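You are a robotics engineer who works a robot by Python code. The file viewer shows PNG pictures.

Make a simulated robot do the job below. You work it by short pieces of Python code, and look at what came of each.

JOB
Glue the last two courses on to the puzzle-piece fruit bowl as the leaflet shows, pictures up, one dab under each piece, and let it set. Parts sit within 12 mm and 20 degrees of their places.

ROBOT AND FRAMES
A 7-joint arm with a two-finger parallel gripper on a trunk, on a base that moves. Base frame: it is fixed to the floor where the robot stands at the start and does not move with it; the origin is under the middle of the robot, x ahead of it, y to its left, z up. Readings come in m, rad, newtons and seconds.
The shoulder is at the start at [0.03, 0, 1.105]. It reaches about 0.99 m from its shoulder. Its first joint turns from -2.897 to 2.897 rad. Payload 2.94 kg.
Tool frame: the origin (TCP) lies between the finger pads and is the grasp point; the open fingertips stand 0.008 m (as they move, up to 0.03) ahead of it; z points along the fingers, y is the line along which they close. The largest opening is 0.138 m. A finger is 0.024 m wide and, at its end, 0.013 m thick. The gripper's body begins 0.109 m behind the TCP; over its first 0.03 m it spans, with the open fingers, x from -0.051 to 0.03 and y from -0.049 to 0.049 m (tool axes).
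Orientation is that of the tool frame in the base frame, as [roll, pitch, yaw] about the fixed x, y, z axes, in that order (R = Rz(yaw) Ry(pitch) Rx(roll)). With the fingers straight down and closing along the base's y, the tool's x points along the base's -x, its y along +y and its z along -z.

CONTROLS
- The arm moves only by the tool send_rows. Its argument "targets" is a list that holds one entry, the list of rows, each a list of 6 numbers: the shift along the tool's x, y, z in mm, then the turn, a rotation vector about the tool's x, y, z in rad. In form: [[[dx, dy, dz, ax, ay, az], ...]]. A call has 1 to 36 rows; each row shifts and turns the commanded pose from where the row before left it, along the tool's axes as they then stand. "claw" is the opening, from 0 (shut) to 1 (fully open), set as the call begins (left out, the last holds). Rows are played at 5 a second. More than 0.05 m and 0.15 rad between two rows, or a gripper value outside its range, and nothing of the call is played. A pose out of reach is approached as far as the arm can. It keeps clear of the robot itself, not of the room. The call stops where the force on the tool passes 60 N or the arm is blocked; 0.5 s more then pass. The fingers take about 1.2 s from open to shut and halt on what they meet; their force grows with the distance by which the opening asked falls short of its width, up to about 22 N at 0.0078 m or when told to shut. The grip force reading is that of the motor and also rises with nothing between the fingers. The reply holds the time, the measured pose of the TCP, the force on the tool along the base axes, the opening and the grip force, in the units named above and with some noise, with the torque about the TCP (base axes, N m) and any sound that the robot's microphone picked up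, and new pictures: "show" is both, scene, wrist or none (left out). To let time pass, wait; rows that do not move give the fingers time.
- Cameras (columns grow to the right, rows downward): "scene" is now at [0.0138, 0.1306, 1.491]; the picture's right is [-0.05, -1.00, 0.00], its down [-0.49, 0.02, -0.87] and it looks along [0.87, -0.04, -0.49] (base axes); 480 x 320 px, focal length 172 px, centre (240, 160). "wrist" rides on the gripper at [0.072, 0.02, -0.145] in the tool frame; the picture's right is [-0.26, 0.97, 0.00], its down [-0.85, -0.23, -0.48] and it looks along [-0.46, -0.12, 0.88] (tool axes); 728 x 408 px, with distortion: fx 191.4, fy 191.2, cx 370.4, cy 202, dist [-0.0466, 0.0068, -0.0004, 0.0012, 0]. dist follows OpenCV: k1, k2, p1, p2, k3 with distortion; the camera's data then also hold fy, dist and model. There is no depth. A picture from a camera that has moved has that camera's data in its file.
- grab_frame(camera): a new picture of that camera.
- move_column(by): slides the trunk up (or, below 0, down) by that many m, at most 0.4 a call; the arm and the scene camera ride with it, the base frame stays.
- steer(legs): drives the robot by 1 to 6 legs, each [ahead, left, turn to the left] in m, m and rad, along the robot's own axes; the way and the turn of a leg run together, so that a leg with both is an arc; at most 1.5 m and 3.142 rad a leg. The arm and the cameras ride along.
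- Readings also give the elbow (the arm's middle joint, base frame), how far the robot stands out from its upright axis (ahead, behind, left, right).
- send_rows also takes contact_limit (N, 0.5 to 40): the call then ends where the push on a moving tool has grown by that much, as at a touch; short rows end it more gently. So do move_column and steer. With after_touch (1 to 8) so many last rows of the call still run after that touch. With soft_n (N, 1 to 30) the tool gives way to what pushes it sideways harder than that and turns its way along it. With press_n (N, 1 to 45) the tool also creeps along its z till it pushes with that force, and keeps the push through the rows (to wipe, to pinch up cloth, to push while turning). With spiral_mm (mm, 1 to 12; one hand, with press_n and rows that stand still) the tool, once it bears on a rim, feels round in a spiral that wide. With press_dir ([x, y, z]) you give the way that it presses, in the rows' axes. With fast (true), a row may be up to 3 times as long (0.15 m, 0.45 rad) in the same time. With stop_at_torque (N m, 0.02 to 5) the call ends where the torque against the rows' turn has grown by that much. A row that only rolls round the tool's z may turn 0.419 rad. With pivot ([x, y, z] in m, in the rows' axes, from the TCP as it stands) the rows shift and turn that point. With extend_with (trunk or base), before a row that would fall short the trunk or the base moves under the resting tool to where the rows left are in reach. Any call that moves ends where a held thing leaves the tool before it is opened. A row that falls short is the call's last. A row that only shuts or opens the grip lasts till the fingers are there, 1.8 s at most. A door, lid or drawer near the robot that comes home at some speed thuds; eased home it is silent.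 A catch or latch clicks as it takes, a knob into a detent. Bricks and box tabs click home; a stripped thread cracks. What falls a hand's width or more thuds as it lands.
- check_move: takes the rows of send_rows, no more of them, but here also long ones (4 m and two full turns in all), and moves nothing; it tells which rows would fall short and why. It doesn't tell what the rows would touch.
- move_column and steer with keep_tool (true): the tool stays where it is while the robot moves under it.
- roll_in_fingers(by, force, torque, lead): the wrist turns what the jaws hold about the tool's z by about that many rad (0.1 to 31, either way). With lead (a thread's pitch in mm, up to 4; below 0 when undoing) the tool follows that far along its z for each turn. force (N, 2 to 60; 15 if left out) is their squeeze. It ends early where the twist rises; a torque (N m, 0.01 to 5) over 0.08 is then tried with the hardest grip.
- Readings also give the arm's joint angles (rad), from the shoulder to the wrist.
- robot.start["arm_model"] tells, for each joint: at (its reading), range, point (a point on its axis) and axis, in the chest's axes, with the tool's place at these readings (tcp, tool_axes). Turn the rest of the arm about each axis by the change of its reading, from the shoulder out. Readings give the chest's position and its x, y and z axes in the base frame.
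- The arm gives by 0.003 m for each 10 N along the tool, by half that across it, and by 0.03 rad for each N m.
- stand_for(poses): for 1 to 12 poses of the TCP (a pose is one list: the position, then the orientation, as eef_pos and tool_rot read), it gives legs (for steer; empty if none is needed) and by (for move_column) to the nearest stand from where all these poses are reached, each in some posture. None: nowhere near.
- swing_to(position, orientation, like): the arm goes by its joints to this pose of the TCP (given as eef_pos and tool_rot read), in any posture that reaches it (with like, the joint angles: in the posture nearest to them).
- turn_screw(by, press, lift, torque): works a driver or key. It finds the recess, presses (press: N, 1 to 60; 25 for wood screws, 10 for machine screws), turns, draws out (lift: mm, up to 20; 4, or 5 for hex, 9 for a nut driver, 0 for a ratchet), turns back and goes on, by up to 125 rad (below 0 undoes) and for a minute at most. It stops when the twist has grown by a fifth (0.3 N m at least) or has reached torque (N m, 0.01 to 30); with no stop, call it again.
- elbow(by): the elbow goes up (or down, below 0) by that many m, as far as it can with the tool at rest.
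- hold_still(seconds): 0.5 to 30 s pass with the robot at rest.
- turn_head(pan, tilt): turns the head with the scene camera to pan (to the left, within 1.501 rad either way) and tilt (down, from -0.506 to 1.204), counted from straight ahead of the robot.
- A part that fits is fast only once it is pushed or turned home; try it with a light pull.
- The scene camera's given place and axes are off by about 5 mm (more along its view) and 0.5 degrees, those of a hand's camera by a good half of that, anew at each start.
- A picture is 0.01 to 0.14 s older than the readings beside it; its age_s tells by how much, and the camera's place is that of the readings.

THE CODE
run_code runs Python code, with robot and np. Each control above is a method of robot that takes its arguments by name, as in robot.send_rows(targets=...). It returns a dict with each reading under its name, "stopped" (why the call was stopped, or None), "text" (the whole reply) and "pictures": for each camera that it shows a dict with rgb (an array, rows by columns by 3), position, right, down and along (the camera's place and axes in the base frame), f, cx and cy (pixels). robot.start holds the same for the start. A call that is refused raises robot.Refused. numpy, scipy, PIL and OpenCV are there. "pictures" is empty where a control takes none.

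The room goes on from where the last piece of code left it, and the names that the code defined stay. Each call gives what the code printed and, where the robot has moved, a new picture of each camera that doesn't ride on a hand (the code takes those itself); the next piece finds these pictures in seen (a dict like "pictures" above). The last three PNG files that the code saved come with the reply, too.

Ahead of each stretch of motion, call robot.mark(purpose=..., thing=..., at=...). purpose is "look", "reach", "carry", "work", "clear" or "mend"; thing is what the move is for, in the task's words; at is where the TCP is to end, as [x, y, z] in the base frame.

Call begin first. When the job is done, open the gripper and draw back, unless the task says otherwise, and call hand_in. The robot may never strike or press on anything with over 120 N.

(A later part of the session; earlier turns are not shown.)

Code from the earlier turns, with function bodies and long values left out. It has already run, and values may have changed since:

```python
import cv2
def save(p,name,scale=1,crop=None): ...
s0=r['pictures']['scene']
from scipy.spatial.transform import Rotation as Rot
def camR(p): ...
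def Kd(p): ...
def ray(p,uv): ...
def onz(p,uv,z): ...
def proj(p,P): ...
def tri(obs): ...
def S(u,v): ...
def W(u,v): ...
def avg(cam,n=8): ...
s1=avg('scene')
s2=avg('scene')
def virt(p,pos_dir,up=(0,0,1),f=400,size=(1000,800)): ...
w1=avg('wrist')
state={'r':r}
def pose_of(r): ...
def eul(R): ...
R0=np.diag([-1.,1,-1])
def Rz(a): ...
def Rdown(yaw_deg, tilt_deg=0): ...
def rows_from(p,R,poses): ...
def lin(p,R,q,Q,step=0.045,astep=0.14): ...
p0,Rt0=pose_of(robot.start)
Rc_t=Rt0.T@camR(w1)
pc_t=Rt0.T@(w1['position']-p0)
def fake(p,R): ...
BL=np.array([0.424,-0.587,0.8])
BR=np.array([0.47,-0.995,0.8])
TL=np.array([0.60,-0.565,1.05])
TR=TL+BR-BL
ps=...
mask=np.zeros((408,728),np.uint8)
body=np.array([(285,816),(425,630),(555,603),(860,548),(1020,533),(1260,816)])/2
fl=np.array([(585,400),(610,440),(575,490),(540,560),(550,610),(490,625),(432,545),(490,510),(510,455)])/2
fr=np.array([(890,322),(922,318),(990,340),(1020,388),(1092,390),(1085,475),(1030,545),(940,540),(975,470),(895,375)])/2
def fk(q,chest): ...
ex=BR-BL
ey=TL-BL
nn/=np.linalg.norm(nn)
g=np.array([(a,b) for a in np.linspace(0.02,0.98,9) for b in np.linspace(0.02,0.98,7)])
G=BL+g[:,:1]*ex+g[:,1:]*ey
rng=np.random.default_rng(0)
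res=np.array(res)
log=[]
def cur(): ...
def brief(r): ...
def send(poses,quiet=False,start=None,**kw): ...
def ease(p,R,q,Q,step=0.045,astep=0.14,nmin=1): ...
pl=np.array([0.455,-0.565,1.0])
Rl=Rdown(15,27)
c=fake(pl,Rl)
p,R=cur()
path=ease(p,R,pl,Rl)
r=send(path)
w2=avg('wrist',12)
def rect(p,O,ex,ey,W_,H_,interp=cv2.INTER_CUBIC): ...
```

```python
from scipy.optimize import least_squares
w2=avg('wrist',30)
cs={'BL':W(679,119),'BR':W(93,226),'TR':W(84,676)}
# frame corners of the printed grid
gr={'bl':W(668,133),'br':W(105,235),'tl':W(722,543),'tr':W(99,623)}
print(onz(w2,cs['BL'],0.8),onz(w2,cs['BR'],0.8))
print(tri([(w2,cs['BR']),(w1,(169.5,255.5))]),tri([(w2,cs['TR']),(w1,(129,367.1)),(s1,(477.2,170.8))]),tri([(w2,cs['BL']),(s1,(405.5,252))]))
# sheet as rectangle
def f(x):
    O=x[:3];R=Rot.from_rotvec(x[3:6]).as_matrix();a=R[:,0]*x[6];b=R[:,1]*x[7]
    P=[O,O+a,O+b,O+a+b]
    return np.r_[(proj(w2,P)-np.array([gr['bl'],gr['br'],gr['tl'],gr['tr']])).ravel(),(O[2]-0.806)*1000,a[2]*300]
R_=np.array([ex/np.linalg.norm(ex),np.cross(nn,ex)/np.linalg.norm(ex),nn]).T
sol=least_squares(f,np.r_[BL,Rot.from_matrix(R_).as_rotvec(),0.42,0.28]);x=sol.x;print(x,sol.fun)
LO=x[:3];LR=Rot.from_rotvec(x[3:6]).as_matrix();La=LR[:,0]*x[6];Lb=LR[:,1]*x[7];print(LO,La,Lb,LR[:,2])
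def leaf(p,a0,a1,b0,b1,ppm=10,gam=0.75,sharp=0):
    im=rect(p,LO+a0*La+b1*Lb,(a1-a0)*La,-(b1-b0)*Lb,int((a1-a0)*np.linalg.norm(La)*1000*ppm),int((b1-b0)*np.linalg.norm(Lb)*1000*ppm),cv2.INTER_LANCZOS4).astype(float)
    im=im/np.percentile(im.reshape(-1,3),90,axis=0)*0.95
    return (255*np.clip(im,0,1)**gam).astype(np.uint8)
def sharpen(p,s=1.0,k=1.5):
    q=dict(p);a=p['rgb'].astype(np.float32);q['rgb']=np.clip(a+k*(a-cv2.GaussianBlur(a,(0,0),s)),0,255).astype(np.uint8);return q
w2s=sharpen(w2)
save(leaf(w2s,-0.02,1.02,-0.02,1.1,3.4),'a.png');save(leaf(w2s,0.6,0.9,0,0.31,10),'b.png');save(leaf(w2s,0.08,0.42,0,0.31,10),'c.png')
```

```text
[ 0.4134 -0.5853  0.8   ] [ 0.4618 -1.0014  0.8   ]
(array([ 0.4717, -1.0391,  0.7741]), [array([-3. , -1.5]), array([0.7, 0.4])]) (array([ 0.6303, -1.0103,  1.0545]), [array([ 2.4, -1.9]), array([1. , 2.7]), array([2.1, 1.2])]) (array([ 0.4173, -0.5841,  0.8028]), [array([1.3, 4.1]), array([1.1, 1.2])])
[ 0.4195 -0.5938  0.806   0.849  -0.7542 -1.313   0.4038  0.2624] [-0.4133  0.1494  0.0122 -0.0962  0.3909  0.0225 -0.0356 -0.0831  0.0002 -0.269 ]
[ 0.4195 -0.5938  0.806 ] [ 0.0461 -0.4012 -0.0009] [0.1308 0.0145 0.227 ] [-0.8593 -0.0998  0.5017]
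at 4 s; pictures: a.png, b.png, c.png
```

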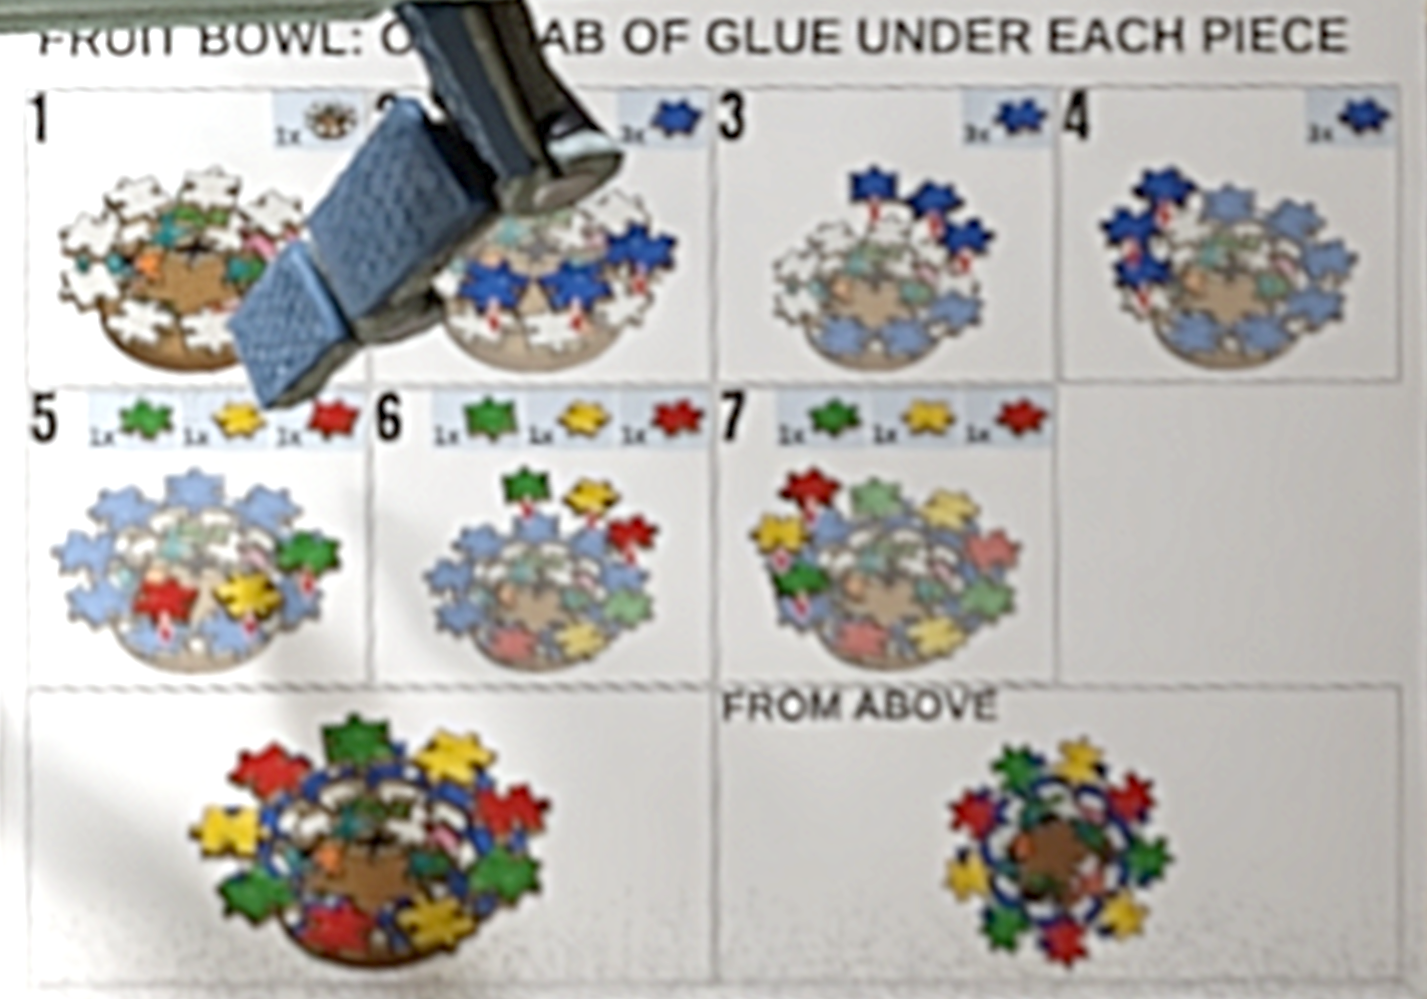

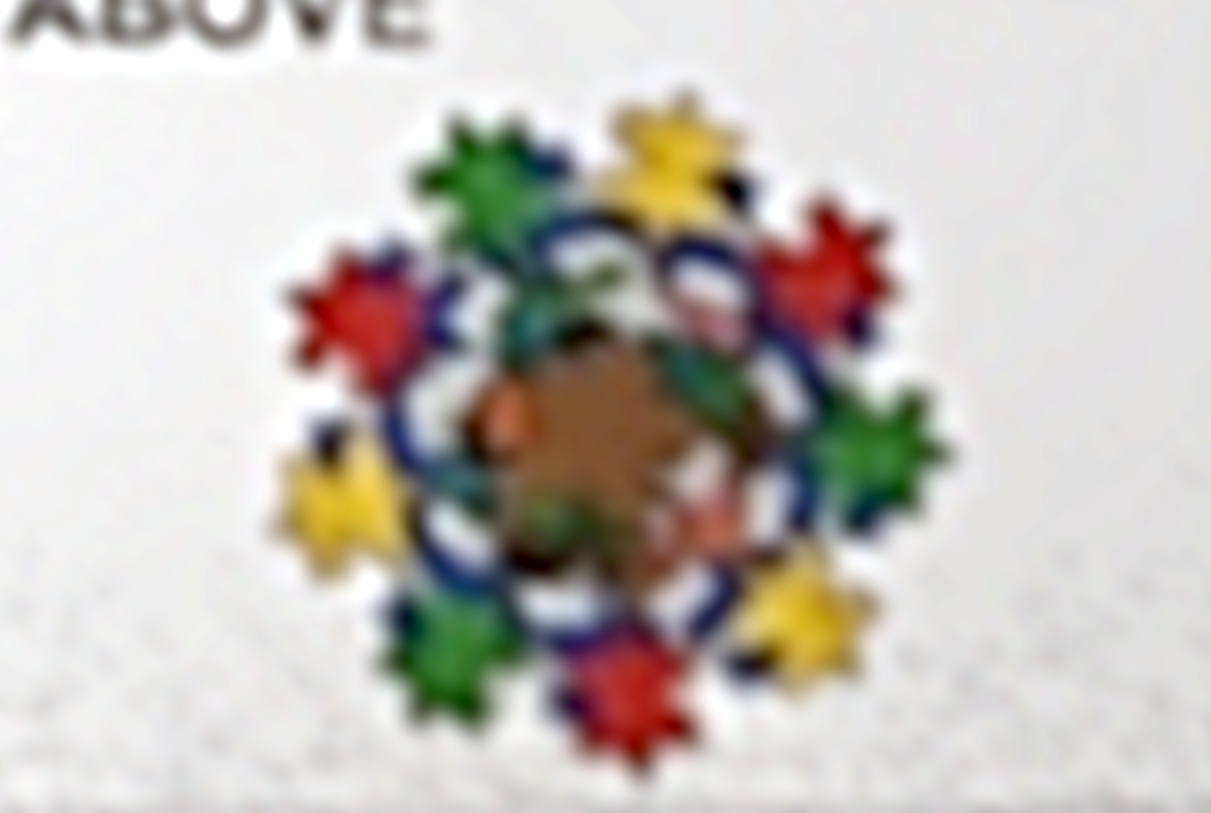

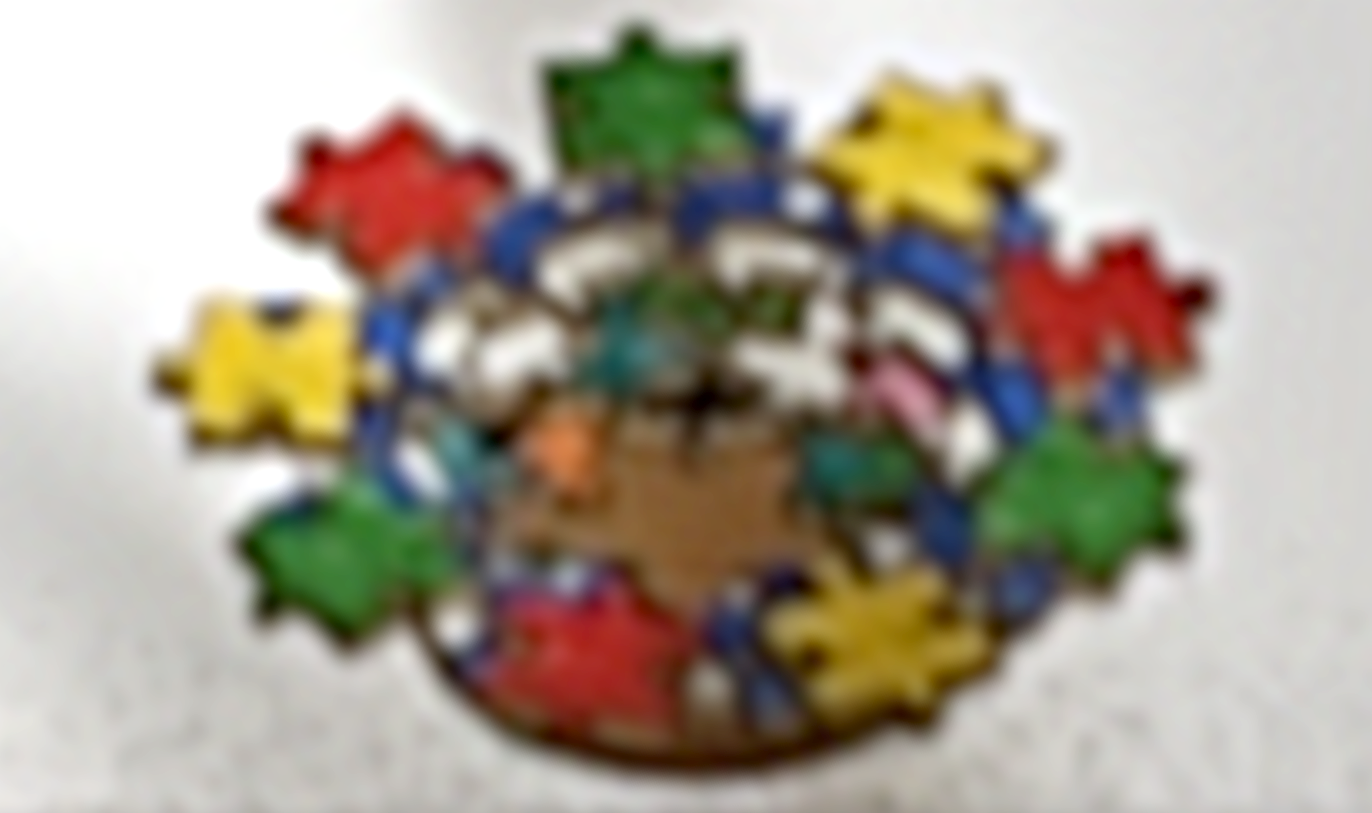

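```python
mask2=np.zeros((408,728),np.uint8);cv2.fillPoly(mask2,[body.astype(np.int32)],1)
cv2.fillPoly(mask2,[np.array([(330,180),(420,165),(490,200),(490,280),(270,310),(275,240)],np.int32)],1)
def LP(a,b): return LO+a*La+b*Lb
def panel(a,b,da,db): return np.array([LP(a+i*da,b+j*db) for i in(-1,0,1) for j in(-1,0,1)])
PAN=[panel(.755,.15,.085,.13),panel(.25,.16,.135,.14),panel(.125,.46,.11,.11),panel(.875,.8,.1,.11),panel(.625,.46,.1,.11),panel(.375,.8,.1,.11),panel(.125,.8,.1,.11)]
wt=np.array([4,1.5,1.5,.5,.3,.5,.7]);G2=np.vstack(PAN);ln=LR[:,2]
GP=np.array([(x,y,z) for x in(-.015,.015) for y in(-.05,.05) for z in(.03,-.08)]+[(x,y,z) for x in(-.055,.04) for y in(-.07,.07) for z in(-.109,-.2)]+[(.11,y,z) for y in(-.02,.06) for z in(-.13,-.19)])
res=[]
def score(p,R):
    if np.linalg.norm(p-0.272*R[:,2]-[.03,0,1.105])>0.70: return None
    Q=p+GP@R.T
    if ((Q-LO)@ln).min()<0.04 or Q[:,2].min()<0.85 or Q[:,1].min()<-0.93: return None
    c=fake(p,R);uv=proj(c,G2)
    ins=(uv[:,0]>2)&(uv[:,0]<725)&(uv[:,1]>2)&(uv[:,1]<405)
    vis=ins.copy();vis[ins]=mask2[uv[ins,1].astype(int),uv[ins,0].astype(int)]==0
    dx=proj(c,G2+0.001*LR[:,0])-uv;dy=proj(c,G2+0.001*LR[:,1])-uv
    sv=np.linalg.svd(np.stack([dx,dy],-1),compute_uv=False)[:,1]
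    s=(sv.reshape(-1,9).mean(1))*vis.reshape(-1,9).all(1)
    return s
for i in range(150000):
    p=np.array([rng.uniform(.3,.55),rng.uniform(-.9,-.55),rng.uniform(.86,1.1)]);yaw=rng.uniform(-90,30);t=rng.uniform(0,80);roll=rng.uniform(-40,60)
    if np.linalg.norm(p-[.03,0,1.105])>0.97 or (p-LO)@ln<0.04 or (p-LO)@ln>0.13: continue
    R=Rdown(yaw,t)@Rz(np.radians(-roll));s=score(p,R)
    if s is None: continue
    res.append((np.sqrt(s)@wt,*p,yaw,t,roll,*s))
res=np.array(res);print(len(res));print(res[np.argsort(-res[:,0])[:8]].round(2));print(res[np.argsort(-res[:,7])[:5]].round(2))
print(score(*cur()))
```

```text
8602
[[  7.3    0.44  -0.58   1.05  12.57  37.07  13.86   0.79   0.77   0.76   0.72   0.76   0.73   0.  ]
 [  7.24   0.44  -0.56   1.02  21.06  34.9   -7.67   0.76   0.76   0.78   0.73   0.74   0.75   0.  ]
 [  7.18   0.46  -0.57   1.09  16.19  62.35 -32.47   0.56   0.82   0.8    0.39   0.54   0.58   0.71]
 [  7.01   0.44  -0.56   0.99   5.    53.22  11.41   0.68   0.88   0.82   0.44   0.6    0.58   0.  ]
 [  6.84   0.41  -0.56   1.04  14.3   33.54   9.8    0.69   0.67   0.68   0.67   0.68   0.67   0.  ]
 [  6.84   0.43  -0.57   1.03   9.95  26.09  22.1    0.66   0.65   0.69   0.77   0.7    0.75   0.  ]
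 [  6.82   0.42  -0.58   1.02  21.71  38.51  -2.18   0.78   0.76   0.74   0.71   0.75   0.     0.  ]
 [  6.82   0.42  -0.59   1.05   8.38  35.31  18.27   0.68   0.69   0.68   0.63   0.67   0.66   0.  ]]
[[ 5.86  0.38 -0.6   0.94 12.75 41.25 29.27  0.92  0.81  0.    0.    0.81  0.69  0.  ]
 [ 4.08  0.34 -0.59  0.89 23.63 31.98 13.48  0.9   0.    0.    0.    0.85  0.    0.  ]
 [ 5.8   0.35 -0.59  0.92 13.75 23.23 38.03  0.88  0.74  0.    0.    0.92  0.9   0.  ]
 [ 4.44  0.36 -0.61  0.91  4.02 37.18 45.73  0.87  0.    0.    0.    0.82  0.72  0.  ]
 [ 5.78  0.39 -0.55  0.95 25.46 35.52 -2.41  0.87  0.8   0.    0.    0.82  0.76  0.  ]]
None
at 4 s; pictures: none, as the robot has not moved
```

```python
for z in (0.02,0.1): print('toes',z,onz(w1,W(925,148),z),onz(w1,W(778,187),z))
for z in (0.3,0.4,0.5,0.6): print('knee',z,onz(w1,W(775,120),z),onz(w1,W(935,75),z),onz(w1,W(770,40),z))
save(w1,'a.png',5,(340,0,520,180))
im=virt(w2s,ray(w2,W(845,440))[0],f=2500,size=(900,700));save((255*(im/255.)**2.5).astype(np.uint8),'b.png')
im=virt(w2s,ray(w2,W(1130,450))[0],f=3500,size=(700,900));save(im,'c.png')
print(tri([(w2,W(845,440)),(s1,(300+185/6-.5,140+300/6-.5)),(s2,(712/3-.5,422/3-.5))]))
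print('glue top',tri([(w2,W(1158,490)),(s0,S(277,187)),(s2,(389/3-.5,451/3-.5))]))
```

```text
toes 0.02 [0.1948 0.3078 0.02  ] [ 0.1871 -0.1057  0.02  ]
toes 0.1 [0.1947 0.274  0.1   ] [ 0.1875 -0.1128  0.1   ]
knee 0.3 [ 0.0662 -0.1091  0.3   ] [0.0716 0.2172 0.3   ] [-0.0634 -0.0892  0.3   ]
knee 0.4 [ 0.0795 -0.1202  0.4   ] [0.0843 0.1721 0.4   ] [-0.0366 -0.1023  0.4   ]
knee 0.5 [ 0.0928 -0.1312  0.5   ] [0.097 0.127 0.5  ] [-0.0098 -0.1154  0.5   ]
knee 0.6 [ 0.1061 -0.1422  0.6   ] [0.1097 0.0819 0.6   ] [ 0.0171 -0.1286  0.6   ]
(array([ 0.7499, -0.4103,  0.872 ]), [array([-0.3,  2.9]), array([-0.4,  0.8]), array([0.3, 0.4])])
glue top (array([0.8933, 0.1569, 0.9493]), [array([-0.1,  2.5]), array([-0. ,  1.5]), array([-0.4,  0. ])])
at 4 s; pictures: a.png, b.png, c.png
```

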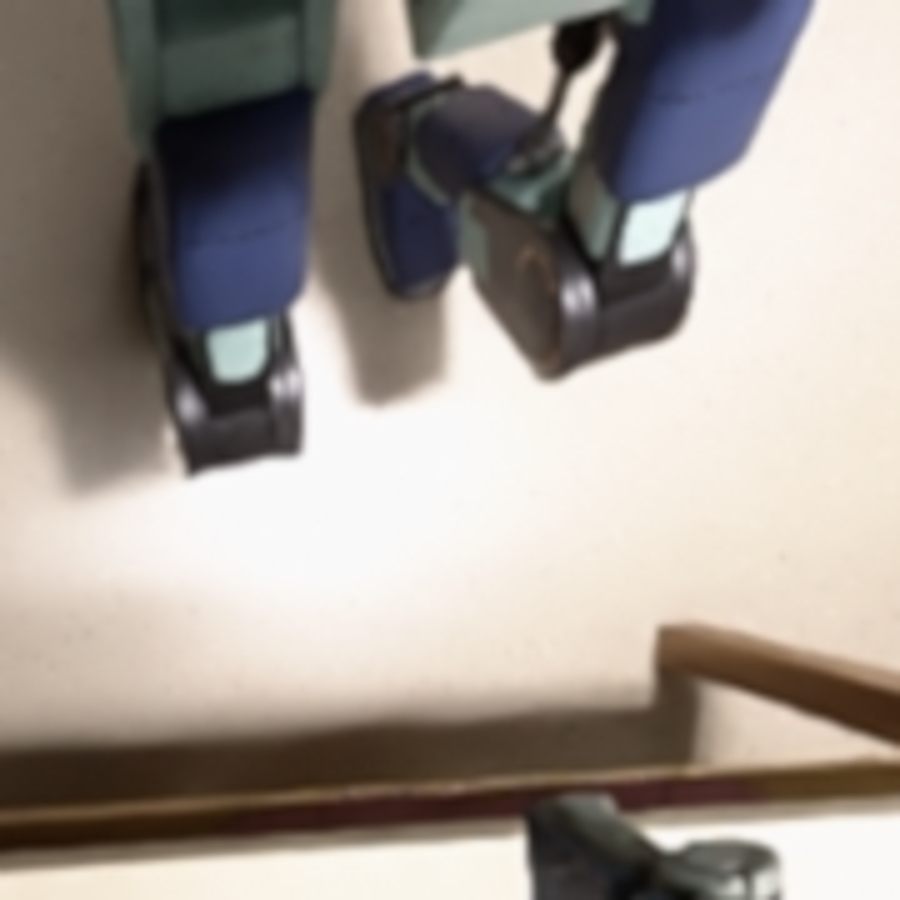

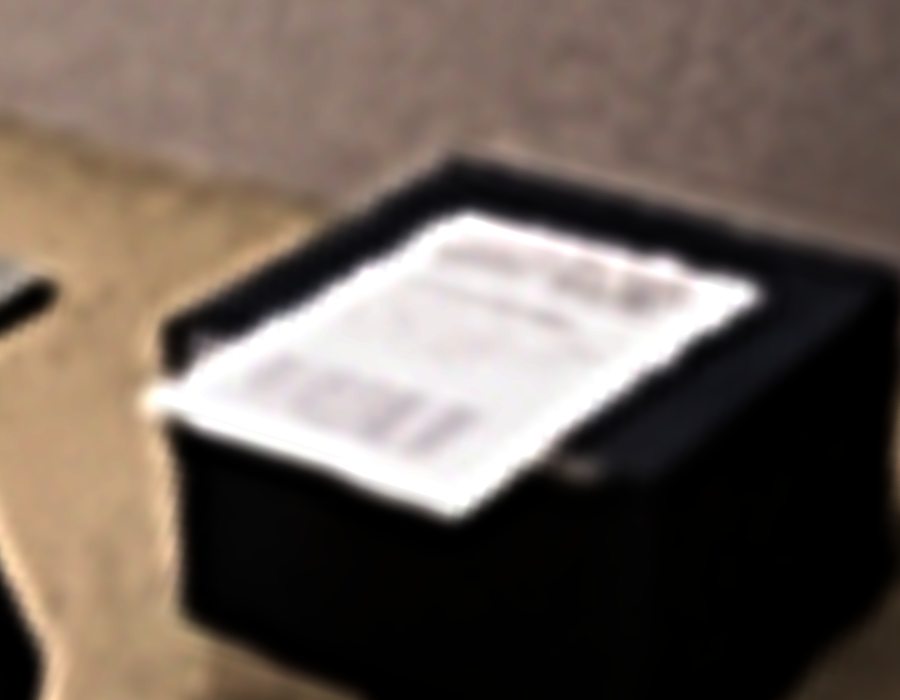

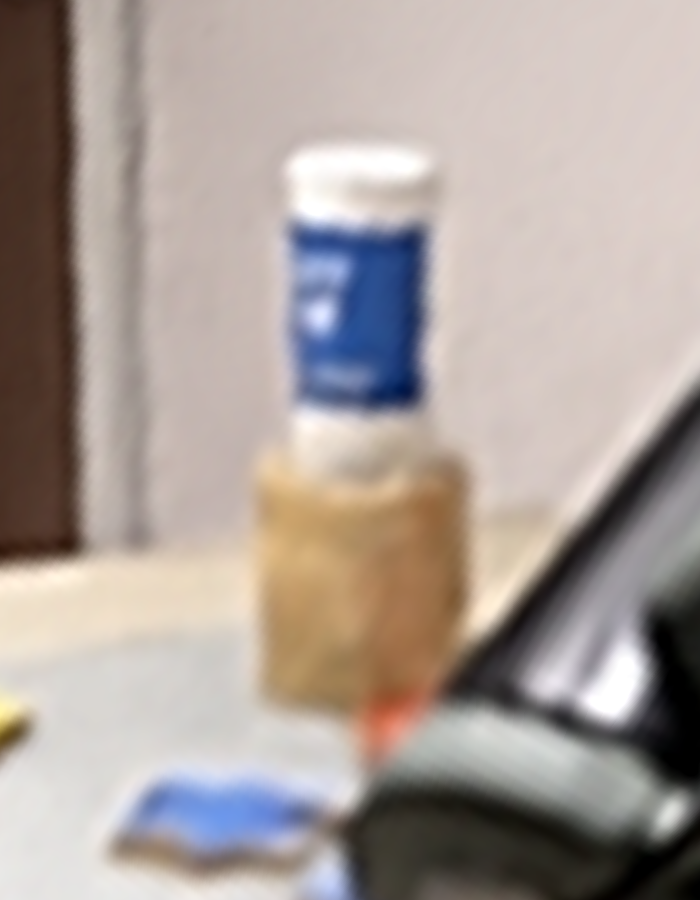

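```python
th=-0.19;leg=np.array([0.205,0.05,0]);bt=Rz(th/2)@leg*np.sinc(th/2/np.pi)
pf=np.array([0.505,-0.345,0.945]);Rf=Rdown(-11)
pp=Rz(-th)@(pf-bt);Rp=Rz(-th)@Rf;print(bt,pp)
p,R=cur();path=ease(p,R,pp,Rp)
print(robot.check_move(targets=[rows_from(p,R,path)])['text'])
robot.mark(purpose='reach',thing='glue bottle (step up to the table, hand passing over the bowl)',at=pf.tolist())
r=send(path)
w3=avg('wrist',8)
r=robot.steer(legs=[[0.205,0.05,th]],contact_limit=15);state['r']=r;print(r['text'])
w4=avg('wrist',20);save(w4,'a.png',2);s4=avg('scene',12);save(s4,'b.png',3)
```

```text
[0.2085 0.0303 0.    ] [ 0.362  -0.3125  0.945 ]
every row is in reach
t 6.2 pos [ 0.3645 -0.3121  0.9435] rot [-3.14   0.009  3.133] F [0.4, -0.1, -0.1] gap 0.1383 grip 0.2   []
time_s: 10.8
eef_pos: [0.508, -0.3459, 0.944]
tool_rot: [3.14, 0.007, 2.946]
ft_force: [1.0, -0.3, 0.3]
moment: [0.04, 0.01, -0.03]
finger_gap: 0.1383
grip_force: 0.1
joint angles: [0.07, 0.555, -0.873, 1.895, 0.532, 0.935, -1.189]
elbow: [0.4342, -0.0574, 1.3995]
trunk travel left (down, up): [-0.325, 0.129]
robot x, y, heading: [0.2106, 0.029, -0.185]
stands out: [0.415, 0.283, 0.283, 0.405]
chest position: [0.2098, 0.0307, 1.1047]
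chest axes: [[0.982, -0.1887, -0.0002], [0.1887, 0.982, 0.0], [0.0002, -0.0001, 1.0]]
head pan, tilt: [-0.599, 0.7]
at 11 s; pictures: scene, a.png, b.png
```

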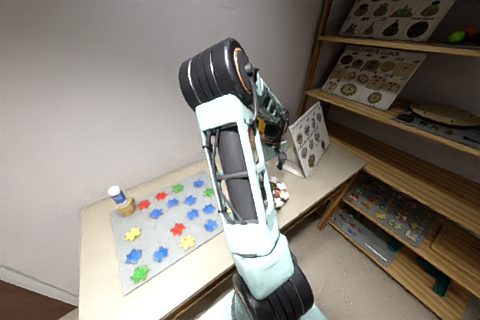

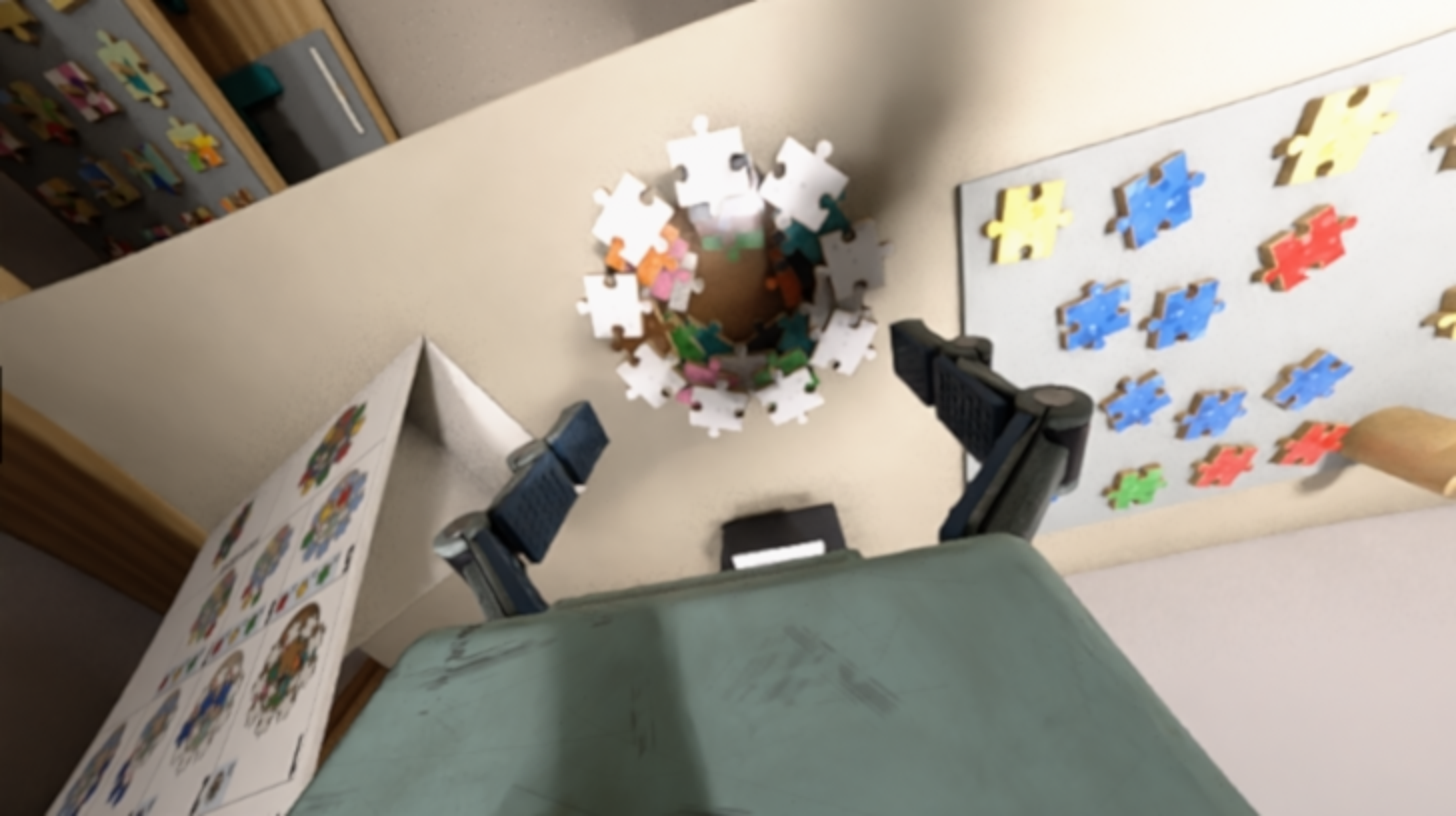

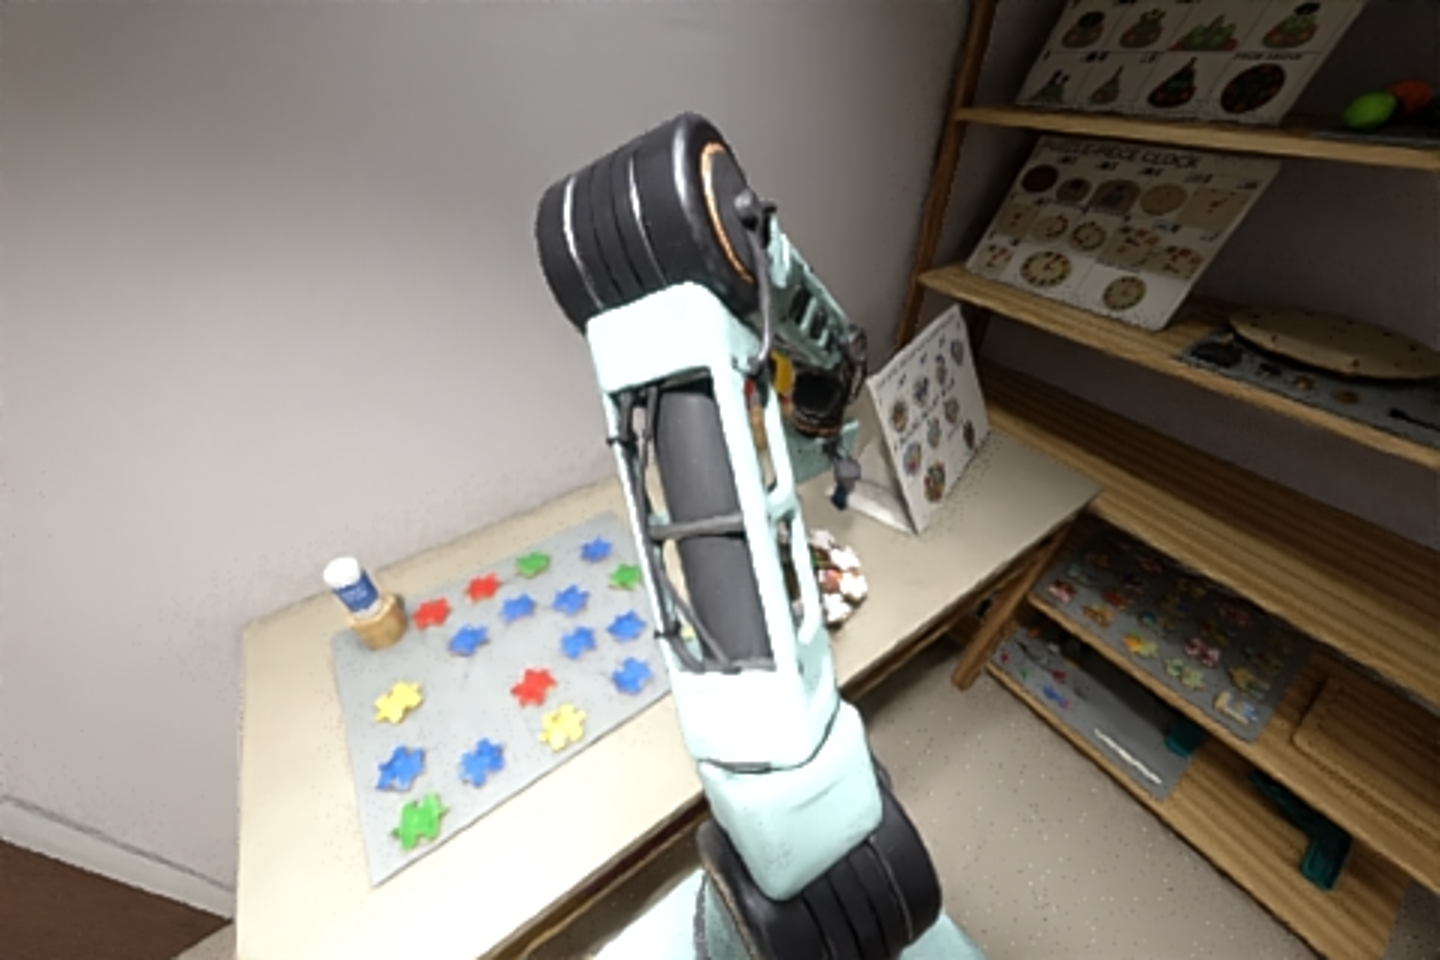

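```python
def ortho(p,c,z,half=0.13,ppm=4,halfy=None):
    hy=halfy or half
    # picture up = +x, left = +y
    return rect(p,np.array([c[0]+half,c[1]+hy,z]),np.array([0,-2*hy,0]),np.array([-2*half,0,0]),int(round(2*hy*1000*ppm)),int(round(2*half*1000*ppm)))
BC=np.array([0.495,-0.345])
ims=[ortho(p,BC,0.845,0.13,2.4) for p in (w2,w3,w4)]
save(np.hstack(ims),'a.png')
save(ortho(sharpen(w4,1,1),BC,0.845,0.13,4.5),'b.png')
save(w3,'c.png',2)
```

```text
at 11 s; pictures: a.png, b.png, c.png
```

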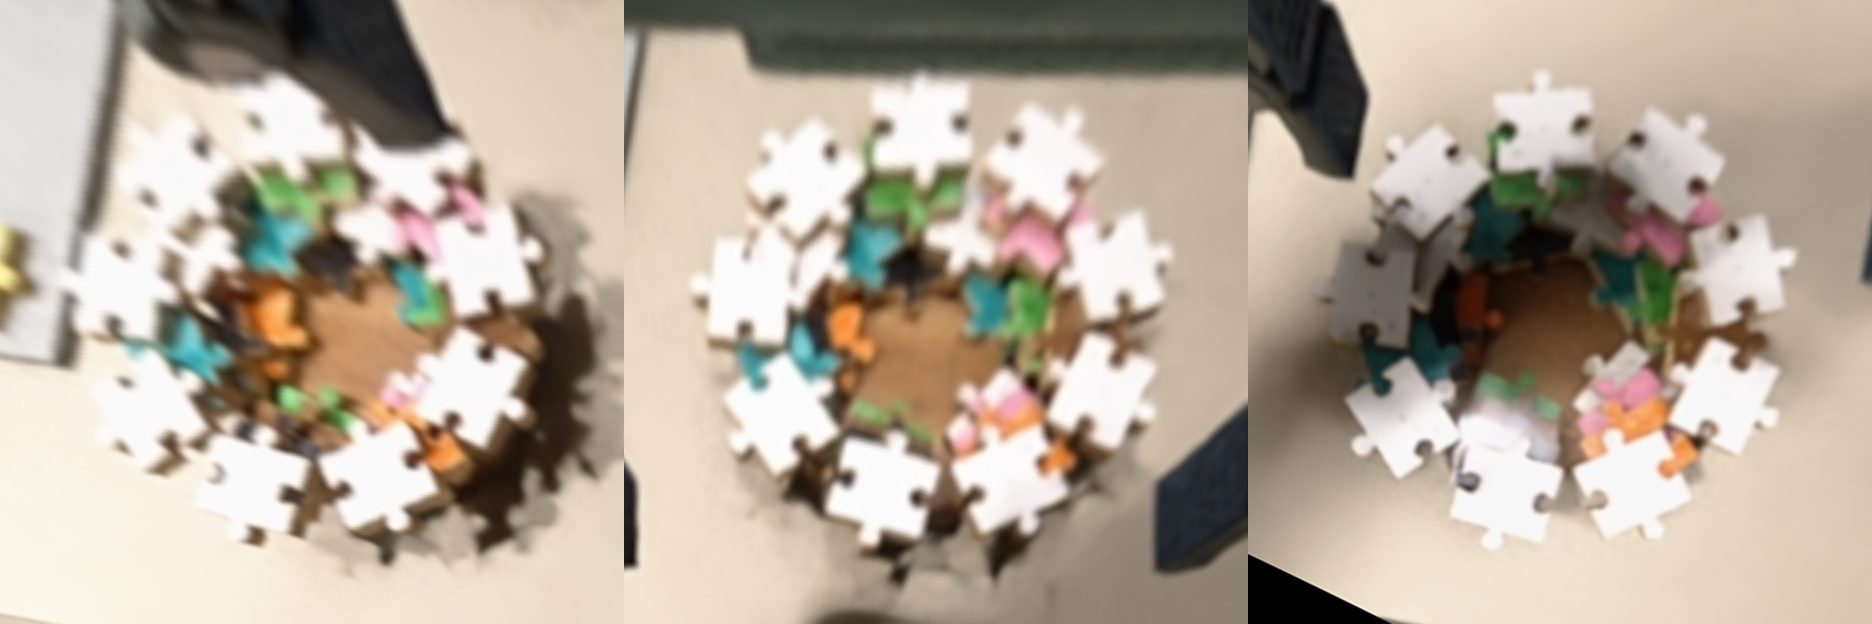

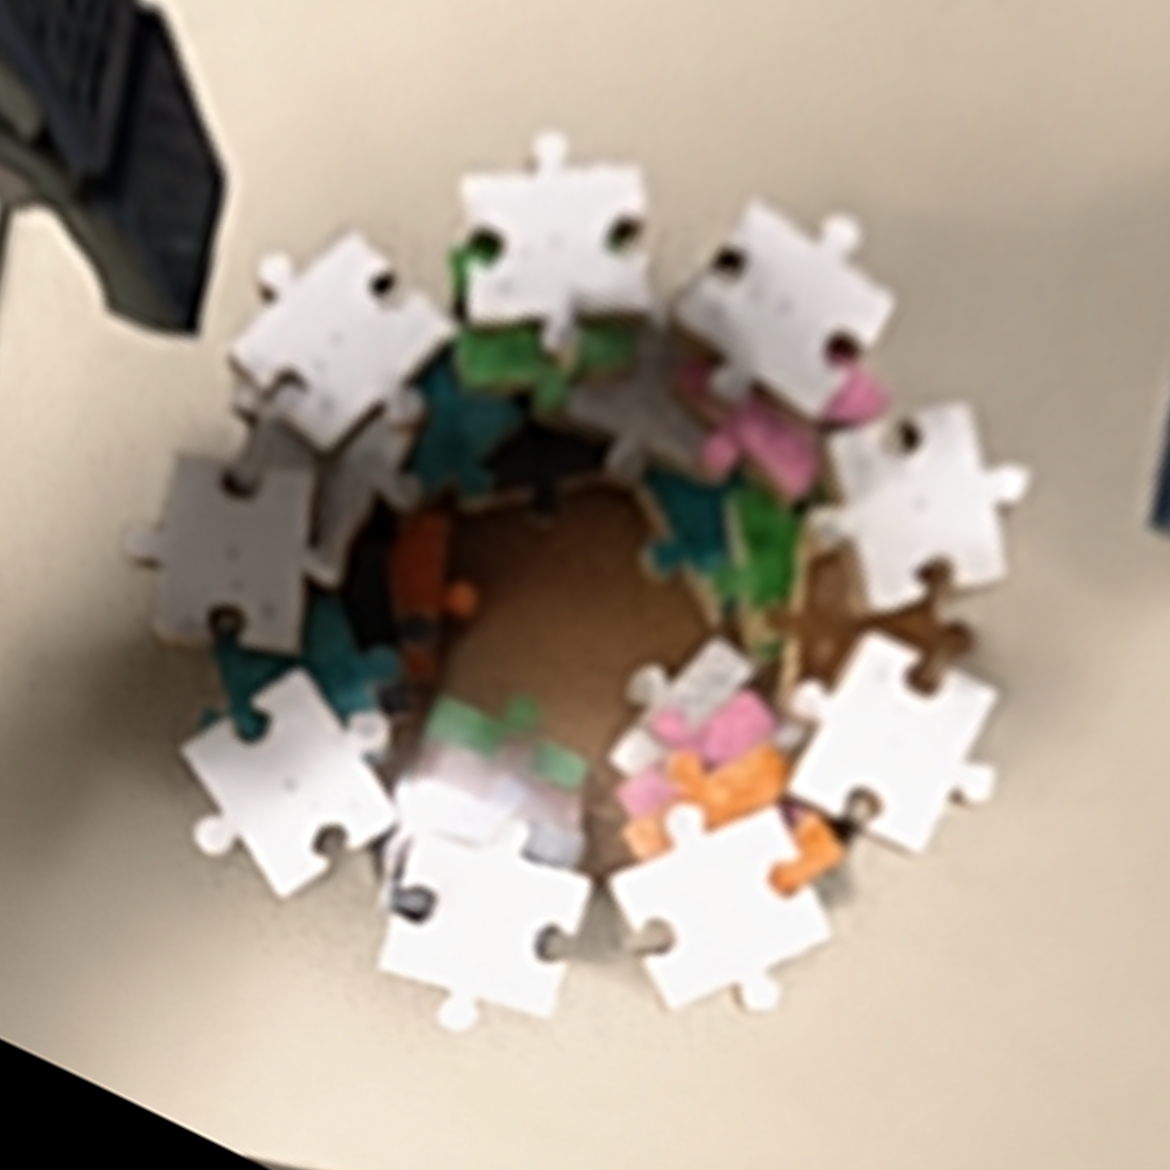

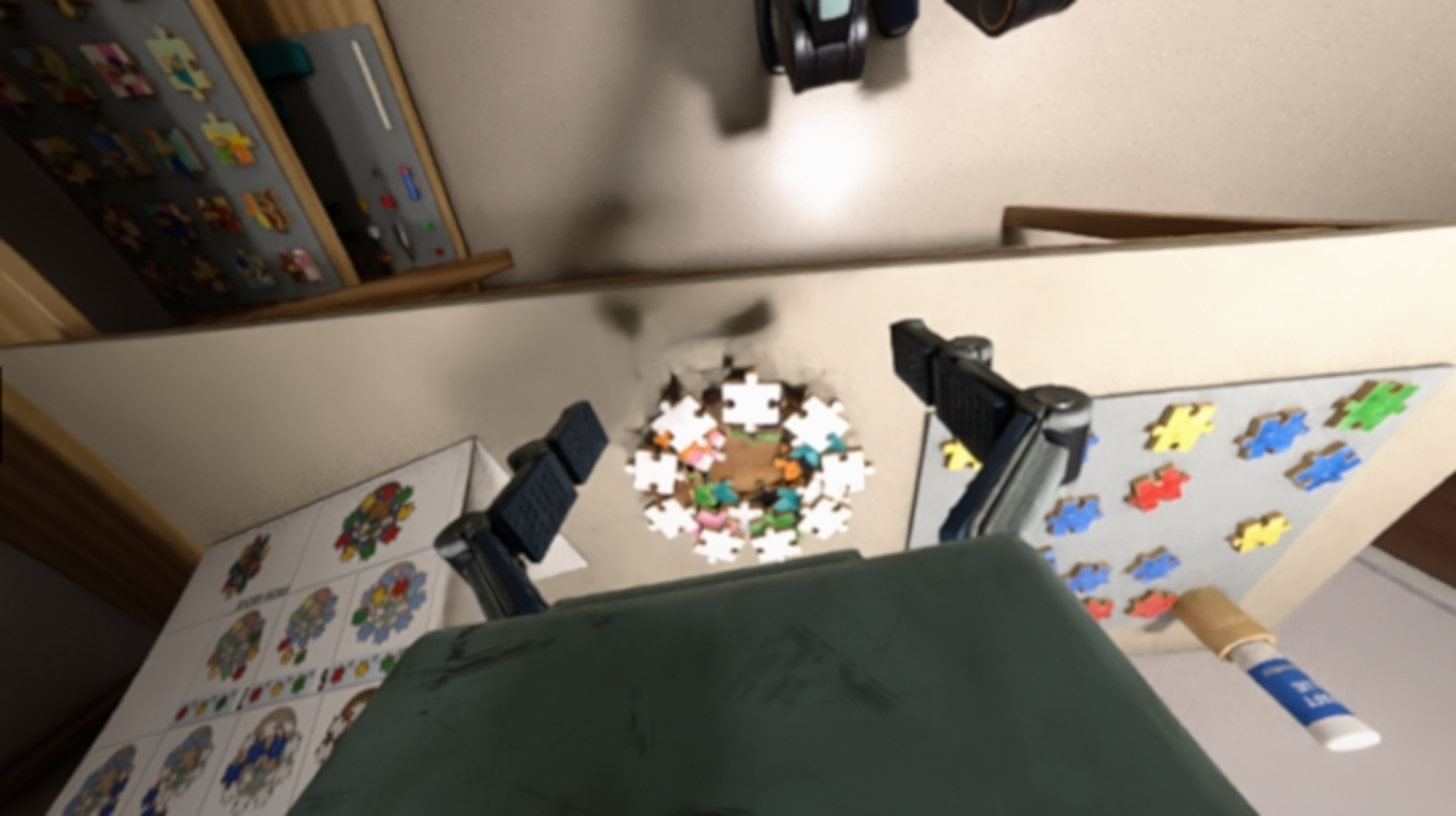

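```python
save(np.hstack([leaf(w2s,0,0.25,0.655,1,8),leaf(w2s,0.25,0.5,0.655,1,8)]),'a.png')
save(np.hstack([leaf(w2s,0.5,0.75,0.655,1,8),leaf(w2s,0.75,1,0.655,1,8)]),'b.png')
save(np.hstack([leaf(w2s,0,0.25,0.32,0.665,8),leaf(w2s,0.25,0.5,0.32,0.665,8)]),'c.png')
```

```text
at 11 s; pictures: a.png, b.png, c.png
```

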